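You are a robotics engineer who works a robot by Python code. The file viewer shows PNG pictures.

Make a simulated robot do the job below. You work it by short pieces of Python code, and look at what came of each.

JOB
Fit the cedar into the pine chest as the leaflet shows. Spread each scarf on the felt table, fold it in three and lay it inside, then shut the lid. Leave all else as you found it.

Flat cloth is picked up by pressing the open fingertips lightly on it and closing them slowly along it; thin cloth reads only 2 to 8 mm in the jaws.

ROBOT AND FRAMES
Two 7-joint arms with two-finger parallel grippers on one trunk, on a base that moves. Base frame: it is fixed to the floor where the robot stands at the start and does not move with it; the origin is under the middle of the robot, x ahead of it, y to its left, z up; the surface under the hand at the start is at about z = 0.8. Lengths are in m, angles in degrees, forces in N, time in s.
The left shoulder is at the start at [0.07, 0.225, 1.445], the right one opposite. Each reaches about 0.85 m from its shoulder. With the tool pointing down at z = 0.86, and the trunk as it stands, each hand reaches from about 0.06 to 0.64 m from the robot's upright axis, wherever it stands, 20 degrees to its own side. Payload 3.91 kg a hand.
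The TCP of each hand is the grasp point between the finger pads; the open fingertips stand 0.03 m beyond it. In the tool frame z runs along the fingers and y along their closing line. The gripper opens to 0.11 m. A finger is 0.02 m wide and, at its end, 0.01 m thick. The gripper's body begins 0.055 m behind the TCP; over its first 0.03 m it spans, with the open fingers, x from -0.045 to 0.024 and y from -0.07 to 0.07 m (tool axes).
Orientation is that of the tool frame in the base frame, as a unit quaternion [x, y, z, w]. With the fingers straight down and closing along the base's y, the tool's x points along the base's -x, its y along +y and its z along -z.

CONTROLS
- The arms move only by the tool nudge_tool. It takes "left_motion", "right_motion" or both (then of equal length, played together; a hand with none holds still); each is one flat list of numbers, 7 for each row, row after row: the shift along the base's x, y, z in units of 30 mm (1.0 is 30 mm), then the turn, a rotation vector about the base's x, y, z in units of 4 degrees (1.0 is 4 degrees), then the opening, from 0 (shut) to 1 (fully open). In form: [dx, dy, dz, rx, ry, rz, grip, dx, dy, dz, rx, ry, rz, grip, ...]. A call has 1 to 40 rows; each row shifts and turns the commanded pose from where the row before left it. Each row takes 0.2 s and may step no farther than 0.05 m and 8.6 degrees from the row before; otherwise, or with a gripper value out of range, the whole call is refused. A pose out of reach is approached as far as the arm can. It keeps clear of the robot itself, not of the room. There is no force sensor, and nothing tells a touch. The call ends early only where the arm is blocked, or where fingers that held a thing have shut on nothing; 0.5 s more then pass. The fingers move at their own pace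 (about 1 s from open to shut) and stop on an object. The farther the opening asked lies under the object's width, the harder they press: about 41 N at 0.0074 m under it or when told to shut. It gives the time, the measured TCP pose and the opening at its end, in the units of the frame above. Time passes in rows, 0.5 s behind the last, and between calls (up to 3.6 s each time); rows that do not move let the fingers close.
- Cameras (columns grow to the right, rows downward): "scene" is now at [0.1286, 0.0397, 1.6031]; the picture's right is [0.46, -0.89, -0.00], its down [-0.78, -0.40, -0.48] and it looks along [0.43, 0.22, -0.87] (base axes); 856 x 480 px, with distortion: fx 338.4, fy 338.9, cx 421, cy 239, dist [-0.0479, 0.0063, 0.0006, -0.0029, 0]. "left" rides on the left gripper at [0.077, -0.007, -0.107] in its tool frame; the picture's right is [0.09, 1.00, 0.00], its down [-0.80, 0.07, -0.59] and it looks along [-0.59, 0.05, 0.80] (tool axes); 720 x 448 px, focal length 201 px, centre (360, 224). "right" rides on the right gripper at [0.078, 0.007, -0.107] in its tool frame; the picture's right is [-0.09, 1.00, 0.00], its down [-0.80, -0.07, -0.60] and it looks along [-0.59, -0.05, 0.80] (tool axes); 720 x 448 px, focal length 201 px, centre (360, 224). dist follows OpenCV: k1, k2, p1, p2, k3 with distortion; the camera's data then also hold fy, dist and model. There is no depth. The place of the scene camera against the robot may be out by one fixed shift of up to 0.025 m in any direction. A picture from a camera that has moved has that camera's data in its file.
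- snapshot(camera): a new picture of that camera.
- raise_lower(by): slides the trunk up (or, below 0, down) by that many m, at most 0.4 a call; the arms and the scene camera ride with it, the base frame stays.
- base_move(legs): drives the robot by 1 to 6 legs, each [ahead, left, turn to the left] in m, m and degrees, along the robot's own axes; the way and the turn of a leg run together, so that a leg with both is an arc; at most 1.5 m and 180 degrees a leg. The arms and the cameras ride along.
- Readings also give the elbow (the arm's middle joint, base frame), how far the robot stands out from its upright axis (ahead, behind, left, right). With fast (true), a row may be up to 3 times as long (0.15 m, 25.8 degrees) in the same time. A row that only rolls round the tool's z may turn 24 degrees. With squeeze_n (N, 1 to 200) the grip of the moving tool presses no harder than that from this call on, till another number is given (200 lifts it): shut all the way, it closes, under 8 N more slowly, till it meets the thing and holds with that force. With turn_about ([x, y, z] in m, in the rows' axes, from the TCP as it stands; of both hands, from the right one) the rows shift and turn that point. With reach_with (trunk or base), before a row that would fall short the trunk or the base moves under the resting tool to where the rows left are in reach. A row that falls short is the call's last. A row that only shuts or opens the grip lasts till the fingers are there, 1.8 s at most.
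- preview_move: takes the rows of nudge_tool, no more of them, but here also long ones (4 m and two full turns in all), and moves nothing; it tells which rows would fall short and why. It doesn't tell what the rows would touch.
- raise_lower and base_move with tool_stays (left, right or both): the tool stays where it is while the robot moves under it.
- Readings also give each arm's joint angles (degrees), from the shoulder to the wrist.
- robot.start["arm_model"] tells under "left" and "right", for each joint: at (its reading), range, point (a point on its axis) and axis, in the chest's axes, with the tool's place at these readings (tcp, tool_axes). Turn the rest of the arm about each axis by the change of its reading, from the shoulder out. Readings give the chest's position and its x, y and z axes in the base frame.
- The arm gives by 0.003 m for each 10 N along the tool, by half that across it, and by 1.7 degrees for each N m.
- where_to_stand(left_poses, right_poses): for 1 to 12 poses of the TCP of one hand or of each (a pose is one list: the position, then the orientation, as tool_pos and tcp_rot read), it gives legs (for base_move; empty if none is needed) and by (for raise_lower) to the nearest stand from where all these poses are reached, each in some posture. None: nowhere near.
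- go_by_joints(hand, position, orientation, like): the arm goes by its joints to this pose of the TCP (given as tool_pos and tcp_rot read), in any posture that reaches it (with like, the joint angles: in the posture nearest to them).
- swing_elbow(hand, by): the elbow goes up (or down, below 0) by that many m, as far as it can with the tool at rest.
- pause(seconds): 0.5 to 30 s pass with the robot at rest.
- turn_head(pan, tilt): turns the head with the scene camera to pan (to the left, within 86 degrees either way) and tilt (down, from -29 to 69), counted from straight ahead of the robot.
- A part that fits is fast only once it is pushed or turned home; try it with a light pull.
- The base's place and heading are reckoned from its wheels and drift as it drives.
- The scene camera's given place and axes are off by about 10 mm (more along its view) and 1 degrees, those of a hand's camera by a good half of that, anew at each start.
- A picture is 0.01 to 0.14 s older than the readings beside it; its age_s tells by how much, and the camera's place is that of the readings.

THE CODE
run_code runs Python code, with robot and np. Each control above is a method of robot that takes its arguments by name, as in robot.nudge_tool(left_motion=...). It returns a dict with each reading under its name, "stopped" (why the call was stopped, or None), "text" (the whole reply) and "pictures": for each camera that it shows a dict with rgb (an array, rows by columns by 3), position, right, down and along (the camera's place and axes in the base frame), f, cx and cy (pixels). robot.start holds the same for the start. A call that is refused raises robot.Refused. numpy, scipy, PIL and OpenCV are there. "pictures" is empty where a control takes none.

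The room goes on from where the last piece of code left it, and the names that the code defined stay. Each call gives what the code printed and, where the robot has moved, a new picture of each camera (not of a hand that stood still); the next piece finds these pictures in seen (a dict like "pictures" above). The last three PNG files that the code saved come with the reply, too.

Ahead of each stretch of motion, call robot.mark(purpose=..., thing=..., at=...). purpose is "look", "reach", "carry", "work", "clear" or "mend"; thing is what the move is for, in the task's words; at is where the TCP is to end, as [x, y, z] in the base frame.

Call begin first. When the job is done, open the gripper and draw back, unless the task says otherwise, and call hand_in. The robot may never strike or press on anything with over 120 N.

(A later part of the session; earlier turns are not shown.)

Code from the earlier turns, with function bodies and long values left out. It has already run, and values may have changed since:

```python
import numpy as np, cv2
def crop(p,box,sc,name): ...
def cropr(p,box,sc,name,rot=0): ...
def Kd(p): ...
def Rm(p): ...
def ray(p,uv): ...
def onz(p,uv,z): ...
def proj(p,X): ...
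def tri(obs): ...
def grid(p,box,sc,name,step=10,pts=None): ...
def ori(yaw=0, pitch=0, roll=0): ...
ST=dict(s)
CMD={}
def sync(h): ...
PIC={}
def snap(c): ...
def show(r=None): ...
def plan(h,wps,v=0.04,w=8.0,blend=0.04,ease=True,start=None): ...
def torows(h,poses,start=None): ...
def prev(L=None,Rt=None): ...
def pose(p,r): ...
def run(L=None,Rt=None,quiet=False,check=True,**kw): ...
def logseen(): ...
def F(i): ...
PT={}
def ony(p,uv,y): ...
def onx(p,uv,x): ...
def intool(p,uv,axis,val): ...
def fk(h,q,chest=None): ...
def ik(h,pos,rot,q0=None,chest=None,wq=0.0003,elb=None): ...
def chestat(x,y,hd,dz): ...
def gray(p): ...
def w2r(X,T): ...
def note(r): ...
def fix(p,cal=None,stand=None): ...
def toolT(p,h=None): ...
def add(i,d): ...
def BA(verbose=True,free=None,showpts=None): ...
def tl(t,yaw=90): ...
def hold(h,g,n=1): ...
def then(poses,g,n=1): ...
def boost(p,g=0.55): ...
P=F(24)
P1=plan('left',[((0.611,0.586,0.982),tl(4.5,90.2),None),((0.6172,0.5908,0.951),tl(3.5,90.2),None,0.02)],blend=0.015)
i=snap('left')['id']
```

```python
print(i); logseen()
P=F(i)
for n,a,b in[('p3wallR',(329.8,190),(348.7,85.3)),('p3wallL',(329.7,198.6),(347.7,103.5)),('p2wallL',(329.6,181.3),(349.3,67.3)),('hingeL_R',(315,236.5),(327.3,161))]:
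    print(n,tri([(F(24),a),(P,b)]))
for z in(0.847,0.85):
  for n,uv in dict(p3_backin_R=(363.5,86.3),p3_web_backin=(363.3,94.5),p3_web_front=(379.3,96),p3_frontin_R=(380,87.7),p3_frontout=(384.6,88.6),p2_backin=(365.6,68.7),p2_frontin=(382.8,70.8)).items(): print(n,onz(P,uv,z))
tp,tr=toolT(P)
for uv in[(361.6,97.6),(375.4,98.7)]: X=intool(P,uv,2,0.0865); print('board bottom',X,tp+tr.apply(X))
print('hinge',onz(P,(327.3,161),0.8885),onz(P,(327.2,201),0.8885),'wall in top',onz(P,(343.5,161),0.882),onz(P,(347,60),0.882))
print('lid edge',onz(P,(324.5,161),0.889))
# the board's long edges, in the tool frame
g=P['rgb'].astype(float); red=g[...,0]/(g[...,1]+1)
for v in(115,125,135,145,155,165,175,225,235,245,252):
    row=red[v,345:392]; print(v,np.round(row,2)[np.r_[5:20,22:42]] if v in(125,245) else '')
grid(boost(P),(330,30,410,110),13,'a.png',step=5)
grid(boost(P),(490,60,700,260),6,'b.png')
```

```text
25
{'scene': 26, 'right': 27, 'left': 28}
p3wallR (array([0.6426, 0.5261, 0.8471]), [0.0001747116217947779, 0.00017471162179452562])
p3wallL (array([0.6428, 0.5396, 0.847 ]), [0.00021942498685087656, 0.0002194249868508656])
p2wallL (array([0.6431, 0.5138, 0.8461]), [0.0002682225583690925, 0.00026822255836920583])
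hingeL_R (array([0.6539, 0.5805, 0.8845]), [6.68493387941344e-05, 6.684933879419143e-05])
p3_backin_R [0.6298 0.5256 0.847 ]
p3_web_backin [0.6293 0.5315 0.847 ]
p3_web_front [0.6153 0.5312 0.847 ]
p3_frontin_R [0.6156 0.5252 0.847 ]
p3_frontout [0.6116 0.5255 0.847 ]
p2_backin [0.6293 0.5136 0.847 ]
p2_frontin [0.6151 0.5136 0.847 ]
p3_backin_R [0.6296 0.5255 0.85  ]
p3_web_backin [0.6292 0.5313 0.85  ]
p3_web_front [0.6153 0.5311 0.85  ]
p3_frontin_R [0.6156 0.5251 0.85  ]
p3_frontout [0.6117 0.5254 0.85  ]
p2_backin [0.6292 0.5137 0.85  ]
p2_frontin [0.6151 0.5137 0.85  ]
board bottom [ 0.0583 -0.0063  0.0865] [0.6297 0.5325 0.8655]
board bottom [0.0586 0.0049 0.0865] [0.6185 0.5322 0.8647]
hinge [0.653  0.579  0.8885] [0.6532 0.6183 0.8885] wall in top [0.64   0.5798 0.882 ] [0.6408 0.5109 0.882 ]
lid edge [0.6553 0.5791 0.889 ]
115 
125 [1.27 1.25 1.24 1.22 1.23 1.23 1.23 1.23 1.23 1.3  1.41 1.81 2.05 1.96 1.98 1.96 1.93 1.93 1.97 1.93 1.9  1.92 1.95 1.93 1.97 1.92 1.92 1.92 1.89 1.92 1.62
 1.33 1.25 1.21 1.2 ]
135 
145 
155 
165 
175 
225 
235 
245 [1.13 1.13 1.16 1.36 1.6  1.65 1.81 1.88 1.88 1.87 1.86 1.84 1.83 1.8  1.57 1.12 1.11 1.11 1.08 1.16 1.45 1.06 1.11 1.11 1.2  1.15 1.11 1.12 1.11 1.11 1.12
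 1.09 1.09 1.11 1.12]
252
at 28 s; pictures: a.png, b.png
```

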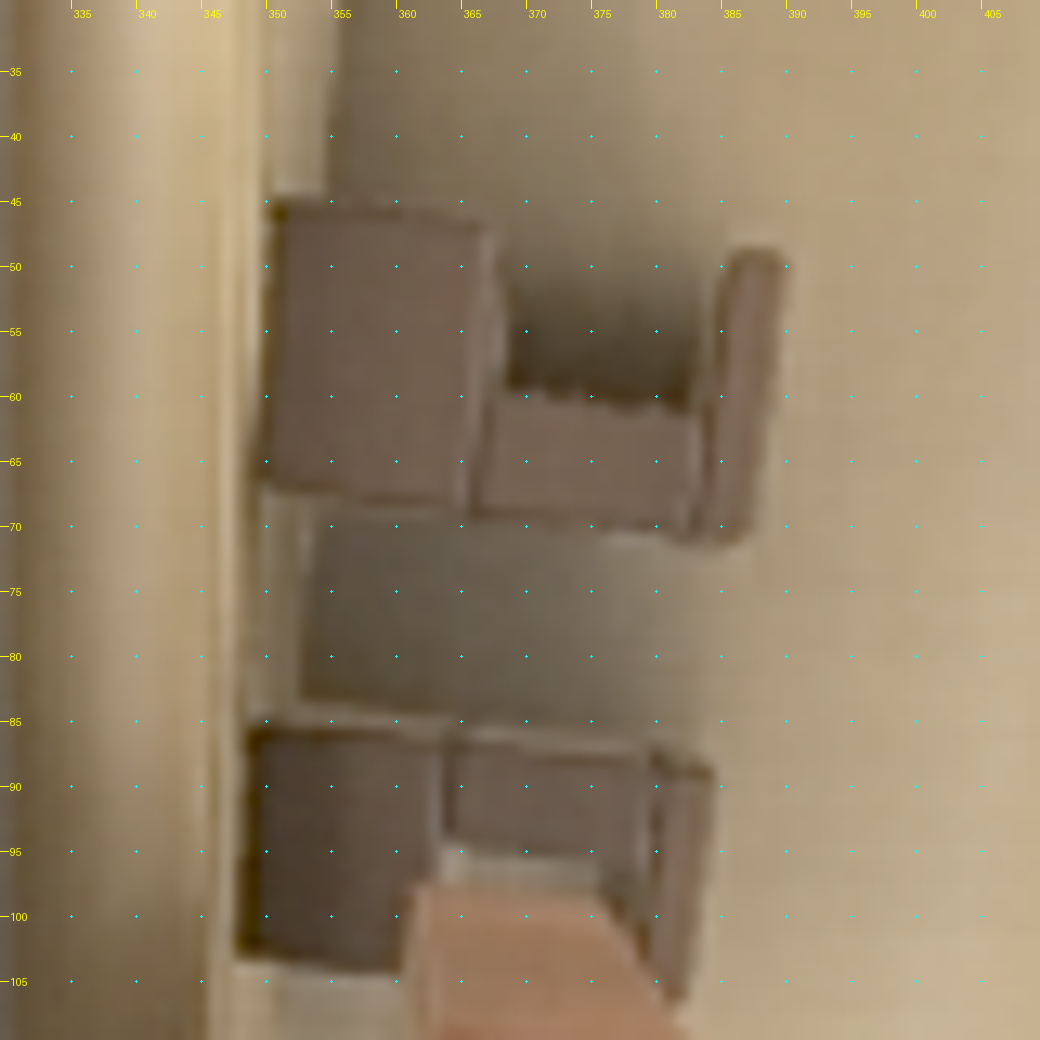

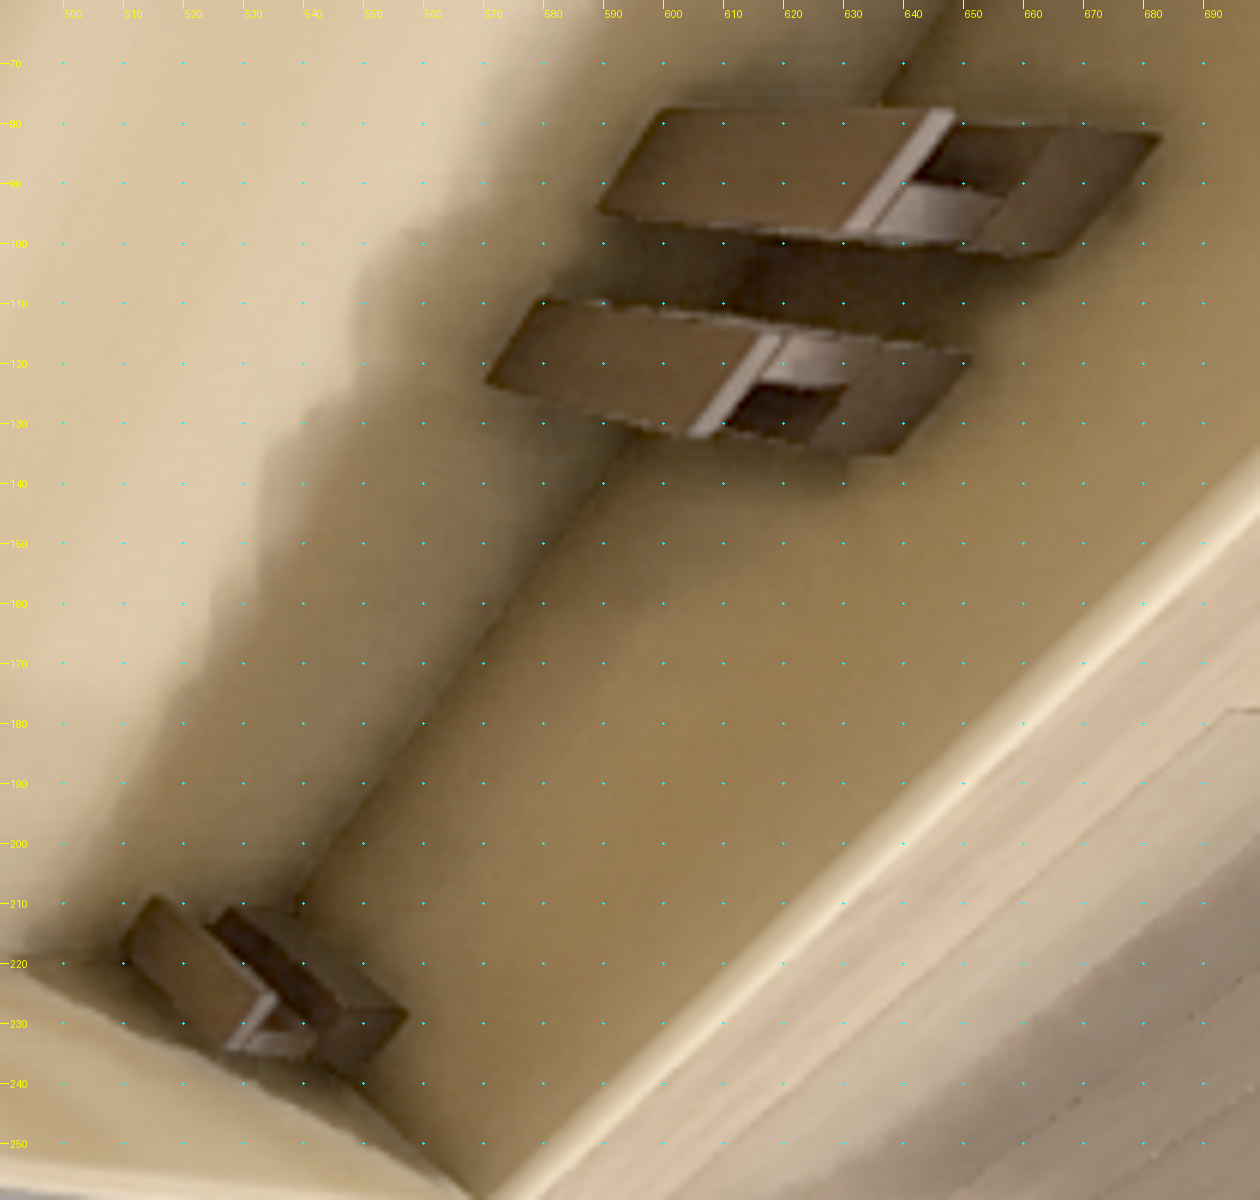

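```python
robot.mark(purpose='work',thing='cedar board into the back-left slots',at=[0.616,0.5908,0.91])
p0=CMD['left'][0].copy()
r=run(plan('left',[(p0+[-0.0018,0,-0.012],None,None,0.012),(p0+[-0.0018,0,-0.024],None,None,0.005)],blend=0,ease=False))
i=snap('left')['id']; grid(boost(F(i)),(330,60,410,140),10,'a.png',step=5)
```

```text
stopped: None | t 28.9 | base [-0.002, -0.0023, -24.8] trunk [-0.77, 0.17] out [0.37, 0.26, 0.84, 0.68]
left [0.6161, 0.5907, 0.932] [0.708, -0.706, 0.02, -0.025] w 0.0107 err mm [ 0.7 -0.1  5. ] deg [ 0.4 -0.1 -0. ] j [28.0, 46.1, 55.8, 43.3, 11.5, -92.5, 36.6] elb [0.347, 0.338, 1.108]
right [-0.2302, -0.565, 0.8304] [0.0, 1.0, 0.0, 0.001] w 0.11 err mm [-0.2  0.1 -0.4] deg [ 0.   0.  -0.1] j [-3.2, 2.0, 90.7, 98.0, 18.3, -100.6, -133.7] elb [-0.059, -0.254, 0.977]
pics {'scene': 26, 'right': 27, 'left': 28}
at 29 s; pictures: scene, left, a.png
```

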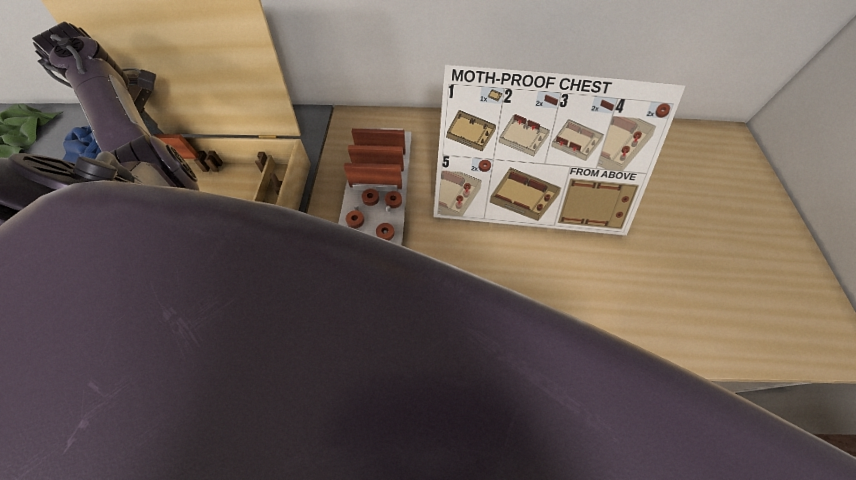

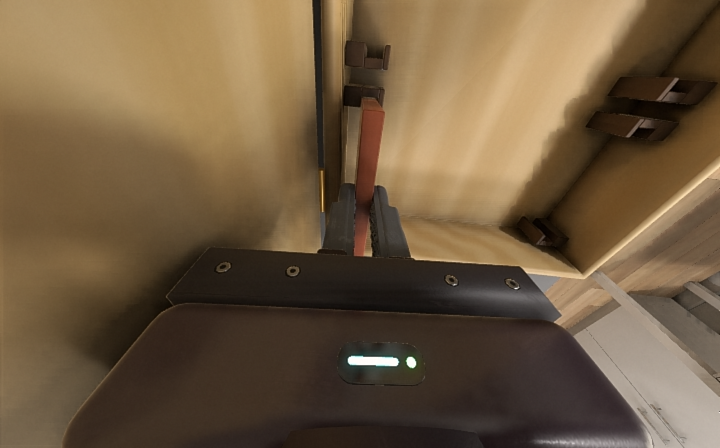

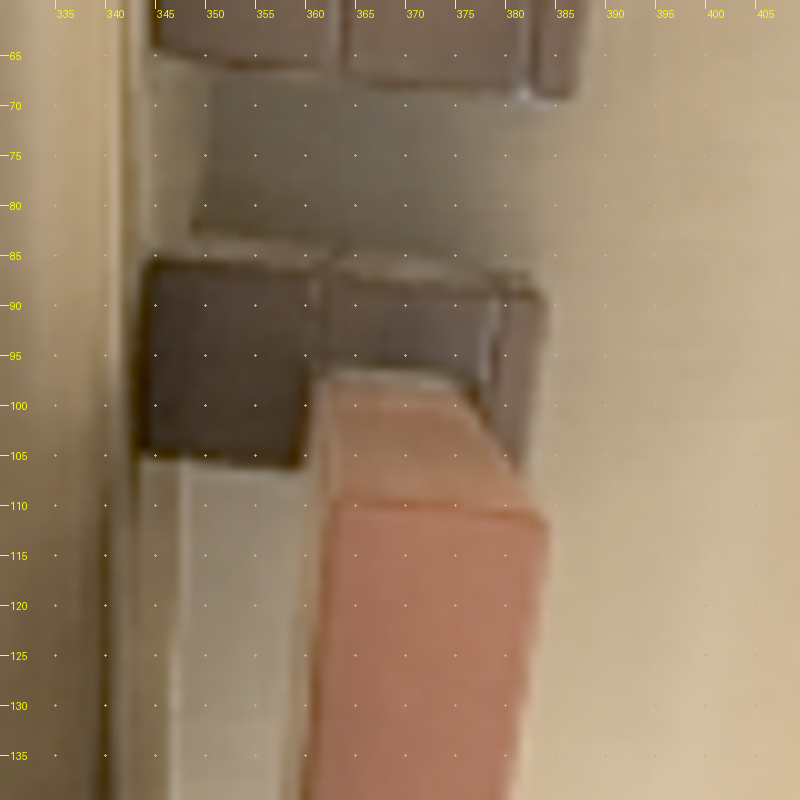

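```python
print(i); P=F(i); tp,tr=toolT(P)
for n,uv in dict(backin_R=(361.6,86.5),web_backin=(361,96),web_front=(378,97.6),frontin_R=(379.3,88),frontin=(378.5,100),p2back=(363.6,66.5),p2front=(382.5,68.5),block_L=(359.5,106.3)).items(): print(n,onz(P,uv,0.847))
for X in([0.0585,-0.0063,0.0865],[0.0585,0.0053,0.0865],[-0.0615,-0.0063,0.0865],[-0.0615,0.0053,0.0865]): print(tp+tr.apply(X))
# far post from the scene camera, against the other three
S=F(16)
for n,uv in dict(p4_topback_L=(151,149.5),p4_topback_R=(155.5,149.6),p3_topback_L=(197,150.3),p3_R=(202.5,150.3),p2_L=(207.5,150.3),p2_R=(213,150.4),p1_L=(257.6,151.3),p1_R=(263.3,151.4)).items(): print(n,onz(S,uv,0.847))
P5=F(25)
for n,uv in dict(f2_in_R=(644.5,77.5),f2_fl_R=(648.5,77.7),f2_blk_R=(666,81),f2_wall_R=(683.5,81.8),f2_wall_L=(666,102),f2_web_a=(641,89),f2_web_b=(657,92),f3_wall_R=(651.5,118.5),f3_wall_L=(638,135.5),f3_web_a=(616,123),f3_web_b=(630.5,123.8),f4_in_R=(533,224.5),f4_blk_R=(546.5,228),f4_wall_R=(557.5,228.3),f4_web_a=(532,231.3),f4_in_L=(527,234)).items(): print(n,onz(P5,uv,0.847))
```

```text
29
backin_R [0.6288 0.5255 0.847 ]
web_backin [0.6287 0.5318 0.847 ]
web_front [0.6151 0.5315 0.847 ]
frontin_R [0.615  0.5251 0.847 ]
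frontin [0.6145 0.5331 0.847 ]
p2back [0.6286 0.5132 0.847 ]
p2front [0.6145 0.5131 0.847 ]
block_L [0.6292 0.539  0.847 ]
[0.6281 0.5328 0.8457]
[0.6165 0.5328 0.8449]
[0.6277 0.6528 0.8465]
[0.6161 0.6528 0.8458]
p4_topback_L [0.6458 0.662  0.847 ]
p4_topback_R [0.6458 0.6503 0.847 ]
p3_topback_L [0.6457 0.5451 0.847 ]
p3_R [0.6461 0.5315 0.847 ]
p2_L [0.6463 0.5192 0.847 ]
p2_R [0.6464 0.5056 0.847 ]
p1_L [0.6464 0.3968 0.847 ]
p1_R [0.6464 0.3831 0.847 ]
f2_in_R [0.4109 0.4986 0.847 ]
f2_fl_R [0.4078 0.4985 0.847 ]
f2_blk_R [0.3932 0.4992 0.847 ]
f2_wall_R [0.38   0.4984 0.847 ]
f2_wall_L [0.38   0.5121 0.847 ]
f2_web_a [0.4069 0.5058 0.847 ]
f2_web_b [0.3932 0.5065 0.847 ]
f3_wall_R [0.3802 0.5244 0.847 ]
f3_wall_L [0.3793 0.5381 0.847 ]
f3_web_a [0.4058 0.5306 0.847 ]
f3_web_b [0.3935 0.53   0.847 ]
f4_in_R [0.4105 0.6432 0.847 ]
f4_blk_R [0.3921 0.646  0.847 ]
f4_wall_R [0.3794 0.6447 0.847 ]
f4_web_a [0.4056 0.6532 0.847 ]
f4_in_L [0.409 0.658 0.847]
at 29 s; pictures: none, as the robot has not moved
```

```python
robot.mark(purpose='mend',thing='cedar board into the back-left slots',at=[0.615,0.5905,0.927])
p0=CMD['left'][0].copy(); rr=tl(3.5,90.45)
P1=[(p0+[-0.0003,0,0.007],rr,0),(p0+[-0.0008,-0.0003,0.007],rr,0),(p0+[-0.0008,-0.0003,0.0035],rr,0),(p0+[-0.0008,-0.0003,0.0],rr,0)]
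r=run(P1)
i=snap('left')['id']; grid(boost(F(i)),(330,60,410,140),10,'a.png',step=5)
```

```text
stopped: None | t 30.0 | base [-0.002, -0.0022, -24.8] trunk [-0.77, 0.17] out [0.37, 0.26, 0.84, 0.68]
left [0.6152, 0.5917, 0.927] [0.707, -0.706, 0.023, -0.02] w 0.0107 err mm [0.6 1.2 0. ] deg [-0.2  0.  -0.4] j [28.1, 46.2, 56.2, 42.6, 11.4, -92.4, 36.3] elb [0.347, 0.339, 1.108]
right [-0.2294, -0.564, 0.8316] [-0.001, 1.0, -0.001, 0.0] w 0.11 err mm [0.6 1.1 0.8] deg [-0.1  0.1 -0. ] j [-3.2, 2.0, 90.7, 98.0, 18.3, -100.6, -133.7] elb [-0.059, -0.254, 0.977]
pics {'scene': 26, 'right': 27, 'left': 29}
at 30 s; pictures: scene, left, a.png
```

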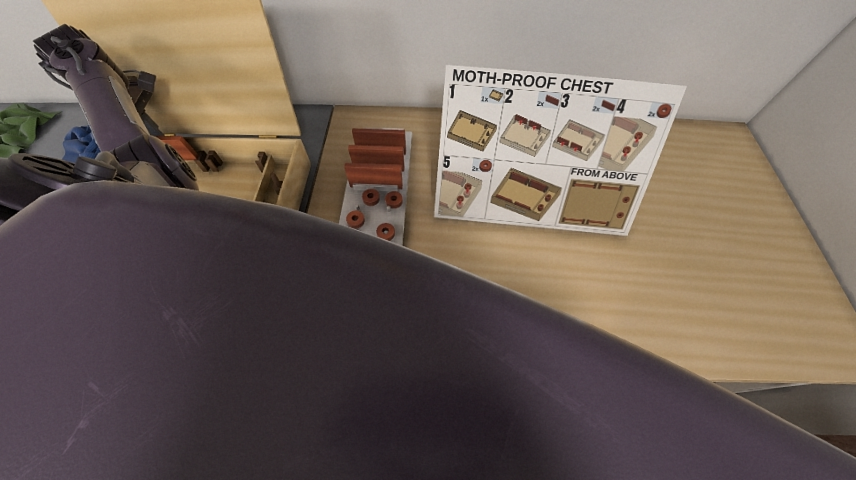

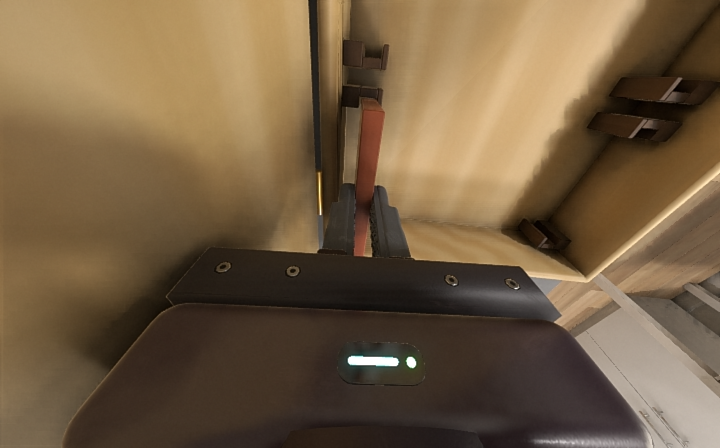

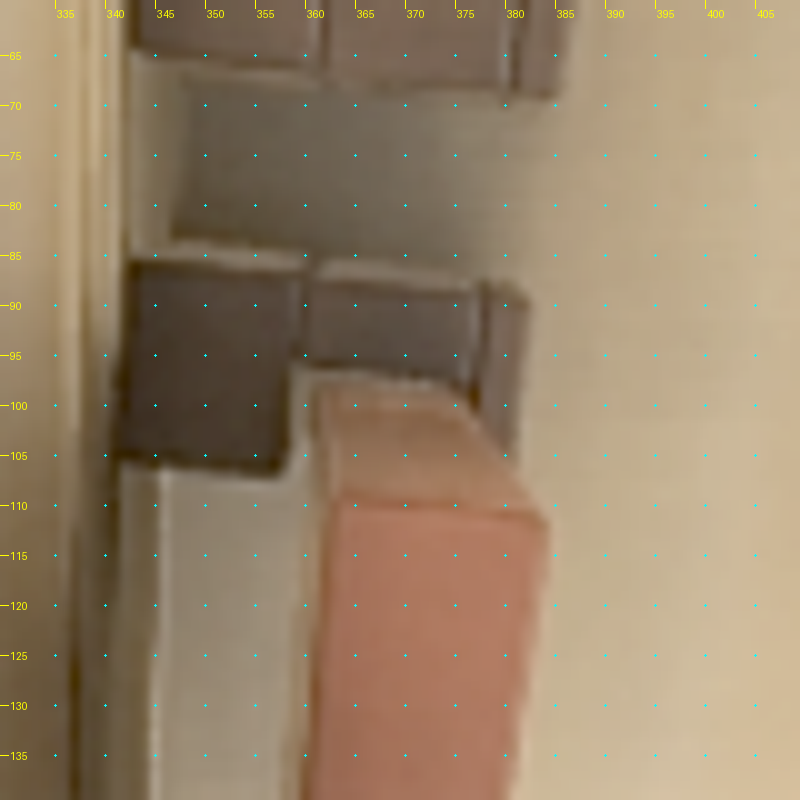

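```python
robot.mark(purpose='work',thing='cedar board into the back-left slots',at=[0.6155,0.5905,0.909])
p0=CMD['left'][0].copy()
r=run(plan('left',[(p0+[0.0008,0,-0.018],None,None,0.006)],ease=False))
if abs(ST['left_tool_pos'][2]-CMD['left'][0][2])<0.002:
    r=run(hold('left',0.2))
i=snap('left')['id']; grid(boost(F(i)),(320,60,410,260),6,'a.png',step=5)
```

```text
stopped: None | t 31.1 | base [-0.002, -0.0022, -24.8] trunk [-0.77, 0.17] out [0.37, 0.26, 0.84, 0.68]
left [0.616, 0.5908, 0.9094] [0.708, -0.705, 0.023, -0.021] w 0.0107 err mm [0.6 0.3 0.4] deg [-0.1 -0.1 -0.2] j [28.4, 46.1, 56.6, 39.8, 11.2, -89.5, 36.4] elb [0.347, 0.338, 1.108]
right [-0.2296, -0.5641, 0.8313] [-0.001, 1.0, -0.001, 0.001] w 0.11 err mm [0.4 1.  0.5] deg [-0.1 -0.  -0. ] j [-3.2, 2.0, 90.7, 98.0, 18.3, -100.6, -133.7] elb [-0.059, -0.254, 0.977]
pics {'scene': 26, 'right': 27, 'left': 30}
stopped: None | t 31.6 | base [-0.002, -0.0022, -24.8] trunk [-0.77, 0.17] out [0.37, 0.26, 0.84, 0.68]
left [0.6153, 0.5911, 0.9091] [0.708, -0.705, 0.023, -0.02] w 0.0217 err mm [-0.1  0.6  0.1] deg [-0.2  0.  -0.2] j [28.3, 46.1, 56.7, 39.7, 11.2, -89.5, 36.3] elb [0.347, 0.338, 1.108]
right [-0.2296, -0.5641, 0.8313] [-0.001, 1.0, -0.001, 0.001] w 0.11 err mm [0.4 1.  0.5] deg [-0.1 -0.  -0. ] j [-3.2, 2.0, 90.7, 98.0, 18.3, -100.6, -133.7] elb [-0.059, -0.254, 0.977]
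pics {'scene': 26, 'right': 27, 'left': 30}
at 32 s; pictures: scene, left, a.png
```

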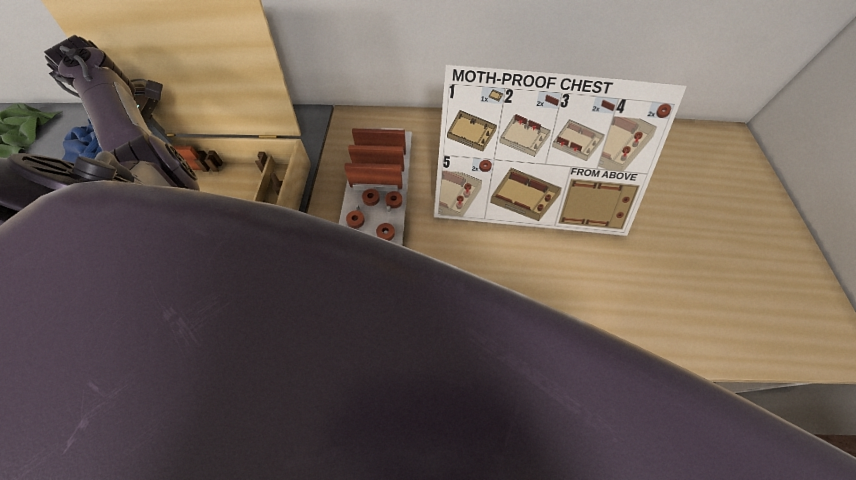

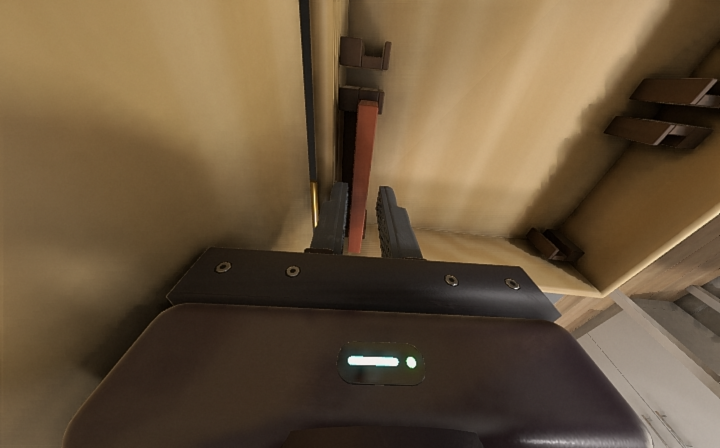

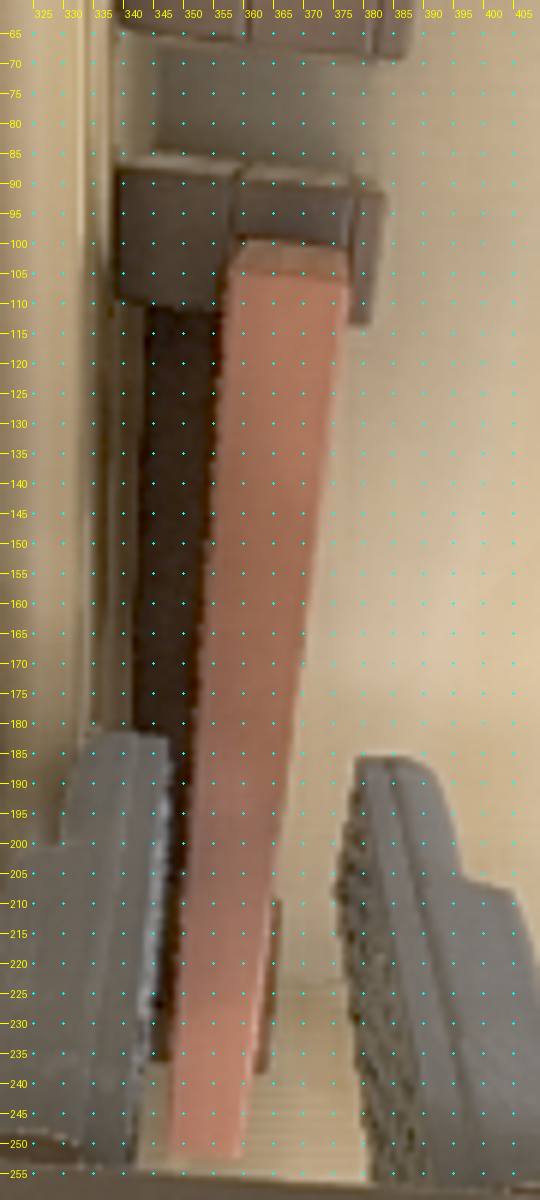

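```python
print(i); P=F(i)
def topz(P,near,far,L=0.1192):
    f=lambda z:np.linalg.norm(onz(P,near,z)-onz(P,far,z))-L
    from scipy.optimize import brentq
    z=brentq(f,0.82,0.93); return z,onz(P,near,z),onz(P,far,z)
print(topz(P,(367.5,105.2),(353.5,252.3)))
print('far post',onz(P,(366.4,209.5),0.847),onz(P,(364,238.3),0.847))
```

```text
31
(0.8787542470875177, array([0.6209, 0.5316, 0.8788]), array([0.62  , 0.6508, 0.8788]))
far post [0.6121 0.6224 0.847 ] [0.6105 0.6593 0.847 ]
at 32 s; pictures: none, as the robot has not moved
```

```python
robot.mark(purpose='work',thing='press the cedar board home',at=[0.6188,0.591,0.90])
rr=tl(9,90.2)
P1=[(np.array([0.6165,0.591,0.918]),tl(6,90.2),0.2),(np.array([0.6188,0.591,0.918]),rr,0.0),(np.array([0.6188,0.591,0.918]),rr,0.0)]
P1+=[(np.array([0.6188,0.591,z]),rr,0.0) for z in(0.913,0.909,0.906,0.903,0.900)]
r=run(P1)
i=snap('left')['id']; grid(boost(F(i)),(320,60,410,260),6,'a.png',step=5)
```

```text
stopped: None | t 33.4 | base [-0.002, -0.0022, -24.8] trunk [-0.77, 0.17] out [0.36, 0.26, 0.84, 0.68]
left [0.6192, 0.5917, 0.9108] [0.706, -0.704, 0.057, -0.059] w 0.0 err mm [ 0.4  0.7 10.8] deg [ 0.2 -0.4 -0. ] j [27.4, 43.0, 62.2, 44.5, 11.0, -86.9, 33.8] elb [0.344, 0.328, 1.096]
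right [-0.2307, -0.5657, 0.8297] [0.0, 1.0, 0.001, 0.001] w 0.11 err mm [-0.7 -0.6 -1.1] deg [ 0.1  0.  -0.1] j [-3.2, 2.0, 90.7, 98.0, 18.3, -100.6, -133.7] elb [-0.059, -0.254, 0.977]
pics {'scene': 26, 'right': 27, 'left': 31}
at 33 s; pictures: scene, left, a.png
```

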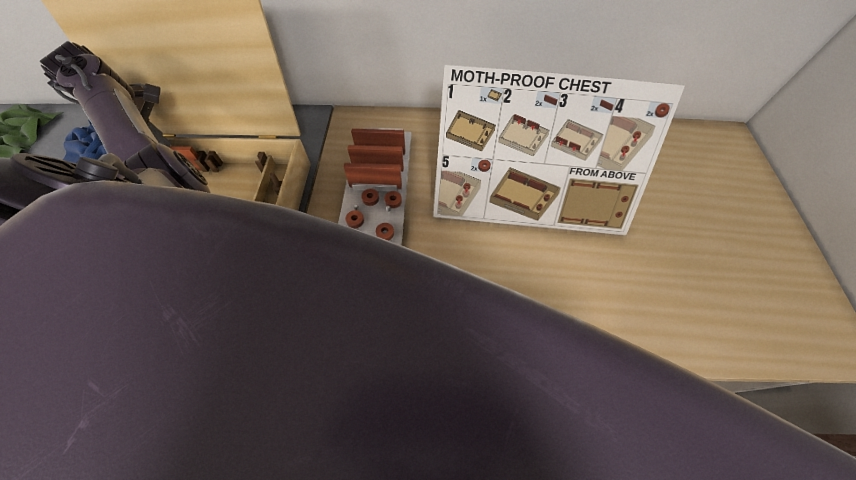

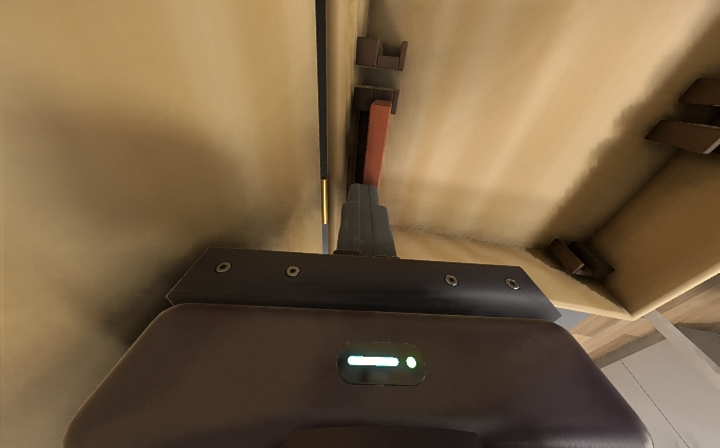

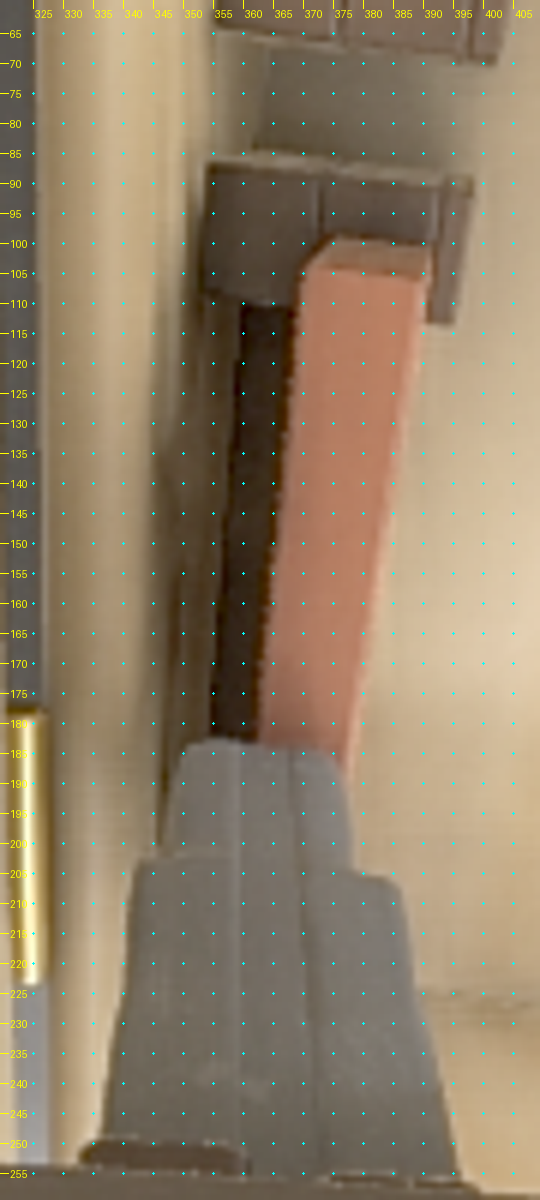

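```python
print(i)
print('f2 flange bottom R',tri([(F(24),(502,183.5)),(F(25),(600,77.3))]),'L',tri([(F(24),(496.5,192.5)),(F(25),(589,94.3))]))
print('f3 flange bottom R',tri([(F(24),(492.7,200)),(F(25),(579.5,108.8))]),'L',tri([(F(24),(488.3,207.8)),(F(25),(570,123))]))
print('f2 wall top R',tri([(F(24),(541.3,200.3)),(F(25),(683.5,81.8))]),'f3 wall top L',tri([(F(24),(523.5,225.6)),(F(25),(638,135.5))]))
print('f4 bottom',tri([(F(25),(515,208.5)),(F(31),(534,228))]))
# board height on the tray: bottom corner under the top corner
for n,ii,uv,top in[('b1',8,(306.5,156.5),'b1Ln'),('b1',18,(433,190),'b1L'),('b3',8,(234,149.5),'b3Ln'),('b2',8,(270.5,153.5),None)]:
    if top: print(n,ii,ony(F(ii),uv,PT[top][1]),onx(F(ii),uv,PT[top][0]),PT[top])
grid(boost(F(32)),(520,220,640,300),9,'a.png',step=5)
grid(boost(F(31)),(510,210,630,290),9,'b.png',step=5)
```

```text
32
f2 flange bottom R (array([0.4108, 0.4987, 0.8084]), [0.00015408690122384615, 0.00015408690122371897]) L (array([0.4122, 0.5122, 0.8099]), [2.703347266274964e-05, 2.703347266275349e-05])
f3 flange bottom R (array([0.4113, 0.5246, 0.8089]), [6.664846898383323e-05, 6.664846898404129e-05]) L (array([0.4117, 0.5378, 0.8093]), [0.0001376346369678939, 0.00013763463696792554])
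f2 wall top R (array([0.3814, 0.4985, 0.8481]), [7.011097512174353e-05, 7.011097512176052e-05]) f3 wall top L (array([0.3794, 0.5379, 0.8467]), [0.00038511265424256394, 0.0003851126542425386])
f4 bottom (array([0.4266, 0.6342, 0.8279]), [0.0002884455571866531, 0.0002884455571867083])
b1 8 [0.5785 0.1749 0.8108] [0.5788 0.1754 0.8093] [0.5788 0.1749 0.881 ]
b1 18 [0.589  0.175  0.8117] [0.59   0.174  0.8138] [0.59   0.175  0.8808]
b3 8 [0.6833 0.1752 0.8116] [0.6823 0.1746 0.8133] [0.6823 0.1752 0.8806]
at 33 s; pictures: a.png, b.png
```

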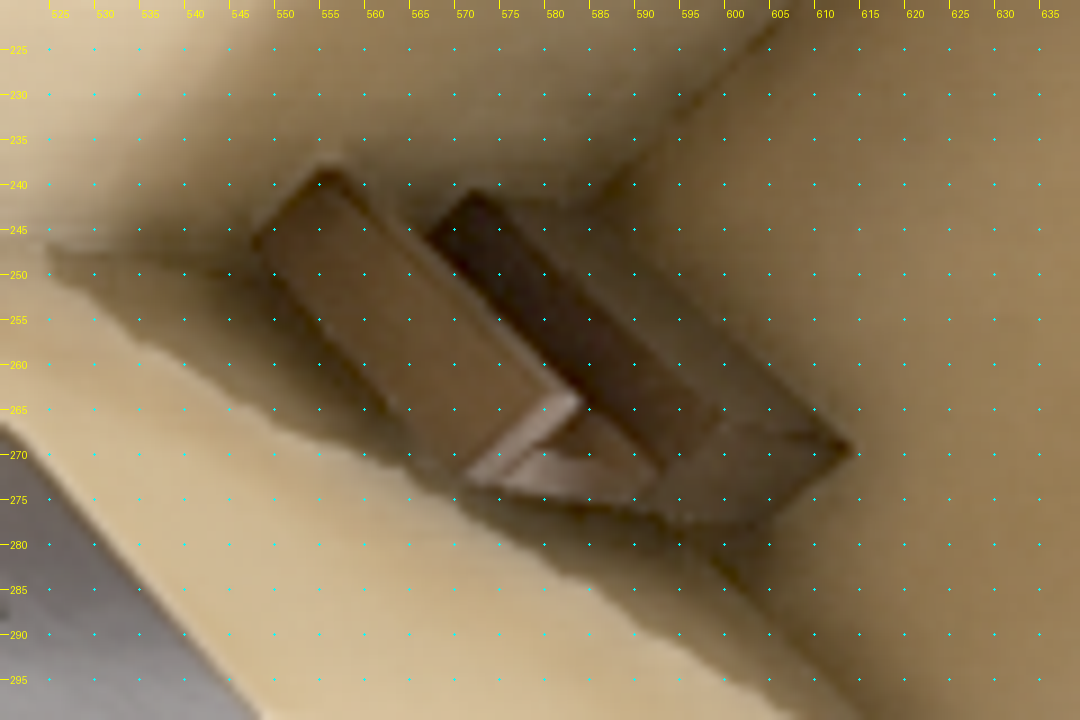

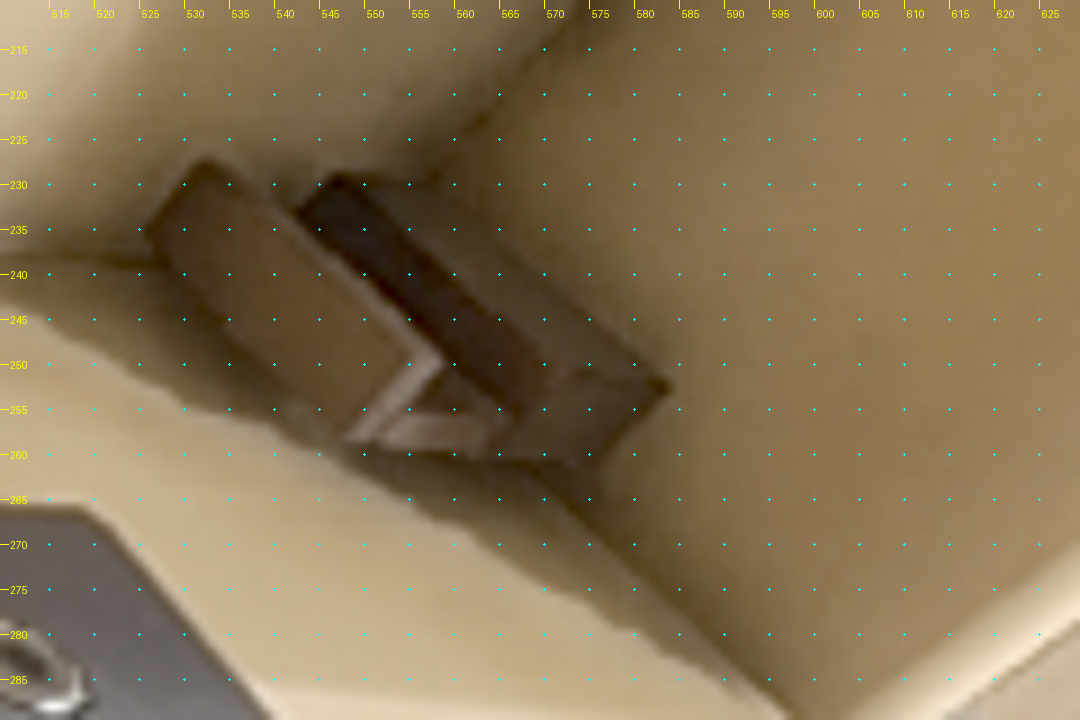

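```python
robot.mark(purpose='work',thing='try the cedar board with a light pull',at=[0.618,0.591,0.9035])
rr=tl(7,90.2); c=np.array([0.6178,0.5908,0])
P1=[(c+[0.0005,0,0.909],tl(8,90.2),0.0),(c+[0,0,0.915],rr,0.17),(c+[0,0,0.915],rr,0.17),(c+[0,0,0.915],rr,0.17),(c+[0,0,0.908],rr,0.17),(c+[0,0,0.901],rr,0.17),(c+[0,0,0.901],rr,0.0)]
r=run(P1,squeeze_n=15); z0=ST['left_tool_pos'][2]
r=run([(c+[0,0,0.9025],rr,0),(c+[0,0,0.904],rr,0)]); print('rose',ST['left_tool_pos'][2]-z0)
i=snap('left')['id']; grid(boost(F(i)),(320,60,410,260),6,'a.png',step=5)
```

```text
stopped: None | t 36.1 | base [-0.002, -0.0022, -24.8] trunk [-0.77, 0.17] out [0.37, 0.26, 0.84, 0.68]
left [0.6176, 0.5913, 0.9011] [0.707, -0.704, 0.046, -0.041] w 0.012 err mm [-0.2  0.5  0.1] deg [-0.4 -0.1  0. ] j [27.7, 44.0, 60.5, 41.9, 11.3, -87.1, 34.4] elb [0.345, 0.332, 1.1]
right [-0.2296, -0.564, 0.8313] [-0.001, 1.0, -0.001, 0.001] w 0.11 err mm [0.4 1.1 0.5] deg [-0.1 -0.  -0. ] j [-3.2, 2.0, 90.7, 98.0, 18.3, -100.6, -133.7] elb [-0.059, -0.254, 0.977]
pics {'scene': 26, 'right': 27, 'left': 32}
stopped: None | t 36.8 | base [-0.002, -0.0022, -24.8] trunk [-0.77, 0.17] out [0.36, 0.26, 0.84, 0.68]
left [0.6172, 0.5915, 0.9041] [0.708, -0.704, 0.045, -0.04] w 0.012 err mm [-0.6  0.7  0.1] deg [-0.4  0.1  0.1] j [27.6, 44.1, 60.4, 42.2, 11.4, -87.7, 34.4] elb [0.345, 0.332, 1.1]
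right [-0.2296, -0.5641, 0.8313] [-0.001, 1.0, -0.001, 0.001] w 0.11 err mm [0.4 1.  0.5] deg [-0.1 -0.  -0. ] j [-3.2, 2.0, 90.7, 98.0, 18.3, -100.6, -133.7] elb [-0.059, -0.254, 0.977]
pics {'scene': 26, 'right': 27, 'left': 32}
rose 0.0030000000000000027
at 37 s; pictures: scene, left, a.png
```

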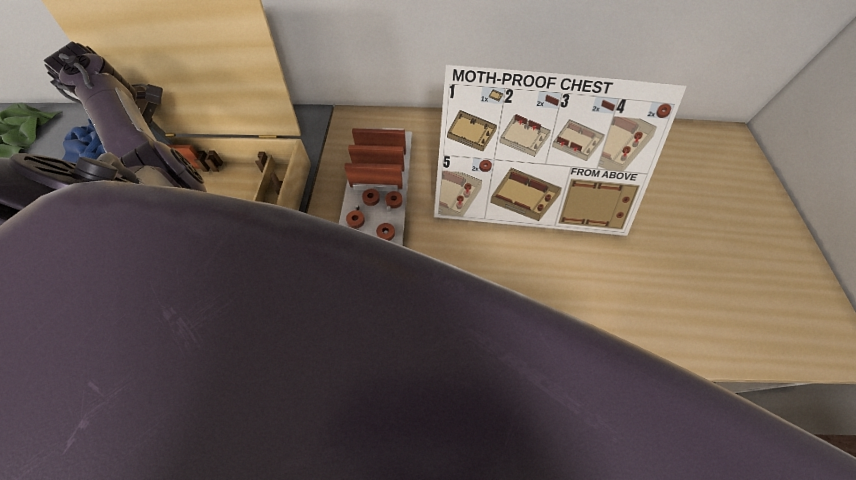

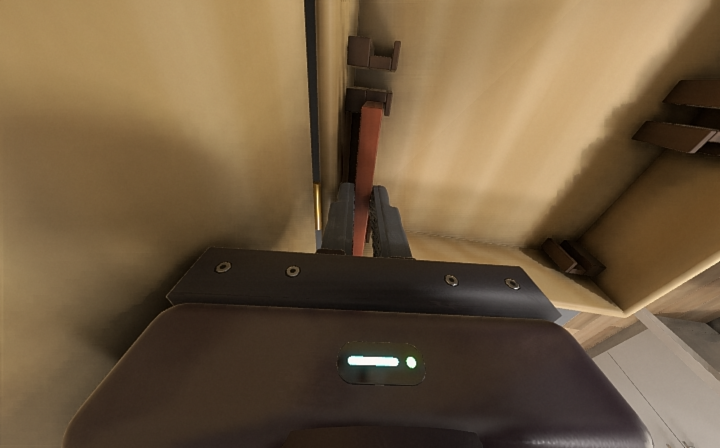

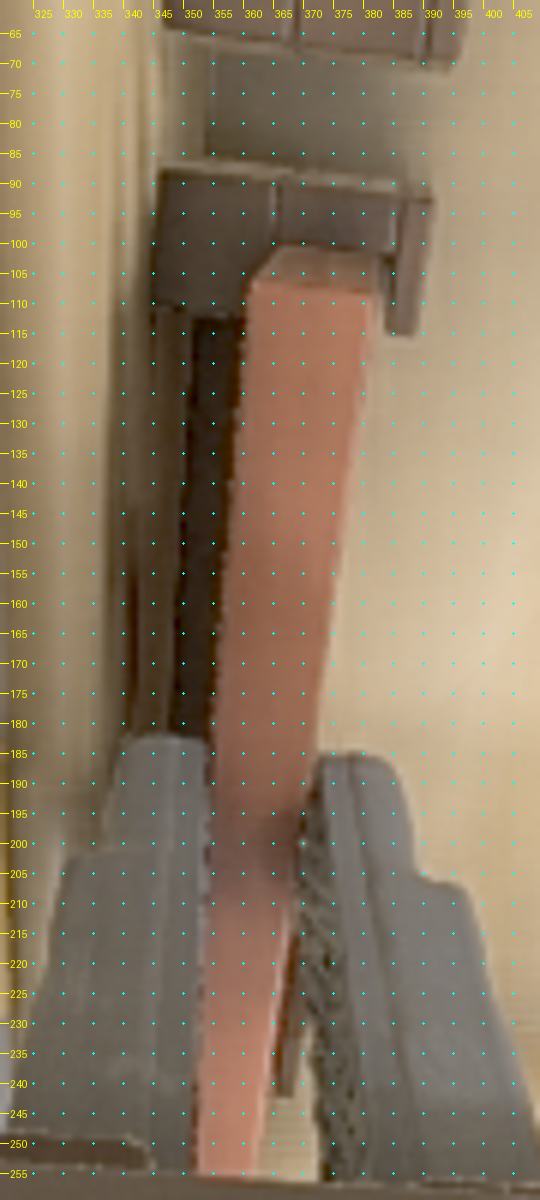

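```python
robot.mark(purpose='work',thing='press the cedar board home',at=[0.618,0.591,0.90])
r=run([(c+[0,0,0.901],rr,0),(c+[0,0,0.898],rr,0),(c+[0,0,0.895],rr,0)],squeeze_n=200)
zdown=ST['left_tool_pos'][2]
r=run([(c+[0,0,0.899],rr,0),(c+[0,0,0.9012],rr,0),(c+[0,0,0.9022],rr,0)]); print('down',zdown,'pull',ST['left_tool_pos'][2])
```

```text
stopped: None | t 37.8 | base [-0.002, -0.0022, -24.8] trunk [-0.77, 0.17] out [0.36, 0.26, 0.84, 0.68]
left [0.6167, 0.5912, 0.9018] [0.708, -0.703, 0.043, -0.042] w 0.0112 err mm [-1.1  0.4  6.8] deg [-0.1  0.1  0.2] j [27.8, 44.3, 60.1, 41.2, 11.4, -86.8, 34.7] elb [0.345, 0.332, 1.101]
right [-0.2302, -0.5651, 0.8303] [-0.001, 1.0, 0.0, 0.001] w 0.11 err mm [-0.2  0.  -0.5] deg [0. 0. 0.] j [-3.2, 2.0, 90.6, 98.0, 18.3, -100.6, -133.6] elb [-0.059, -0.254, 0.977]
pics {'scene': 26, 'right': 27, 'left': 33}
stopped: None | t 38.6 | base [-0.002, -0.0022, -24.8] trunk [-0.77, 0.17] out [0.37, 0.26, 0.84, 0.68]
left [0.6171, 0.5913, 0.9019] [0.708, -0.703, 0.042, -0.04] w 0.0112 err mm [-0.7  0.5 -0.3] deg [-0.2  0.3  0.2] j [27.7, 44.1, 59.9, 41.7, 11.6, -87.3, 34.7] elb [0.345, 0.332, 1.1]
right [-0.2296, -0.564, 0.8313] [-0.001, 1.0, -0.001, 0.001] w 0.11 err mm [0.4 1.1 0.5] deg [-0.1 -0.  -0. ] j [-3.2, 2.0, 90.7, 98.1, 18.3, -100.7, -133.7] elb [-0.059, -0.254, 0.977]
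pics {'scene': 26, 'right': 27, 'left': 33}
down 0.9018 pull 0.9019
at 39 s; pictures: scene
```

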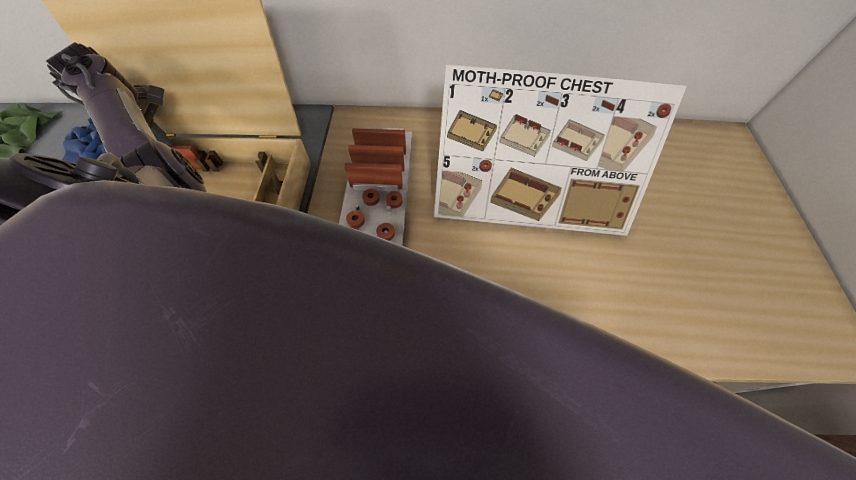

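```python
robot.mark(purpose='clear',thing='cedar board',at=[0.61,0.58,0.95])
r=run(hold('left',0.17),quiet=True)
robot.mark(purpose='reach',thing='second cedar board',at=[0.688,0.116,0.896])
P1=plan('left',[((0.6165,0.59,0.93),None,None,0.02),((0.60,0.53,0.955),tl(9),0.29),((0.59,0.24,0.955),tl(9),None),((0.683,0.1152,0.955),tl(1,90.1),None),((0.6875,0.1152,0.925),ori(90.1),None,0.025)],v=0.048,blend=0.04)
r=run(P1)
i=snap('left')['id']; P=F(i)
grid(P,(300,60,460,260),6,'a.png',pts=proj(P,[PT[n] for n in('b3R','b3Rn','b3L','b3Ln','b2R','b2Rn')]))
```

```text
stopped: None | t 43.7 | base [-0.002, -0.0022, -24.8] trunk [-0.77, 0.17] out [0.64, 0.26, 0.45, 0.68]
left [0.6871, 0.1158, 0.9253] [0.708, -0.706, 0.002, -0.001] w 0.0323 err mm [-0.4  0.6  0.3] deg [-0.1 -0.2  0.1] j [31.5, 12.8, 7.7, 72.7, 24.2, -106.8, 78.5] elb [0.341, 0.166, 1.036]
right [-0.2298, -0.5654, 0.8302] [-0.001, 1.0, 0.0, 0.001] w 0.11 err mm [ 0.2 -0.3 -0.6] deg [0. 0. 0.] j [-3.2, 2.0, 90.9, 98.1, 18.3, -100.7, -133.8] elb [-0.059, -0.254, 0.976]
pics {'scene': 26, 'right': 27, 'left': 33}
at 44 s; pictures: scene, left, a.png
```

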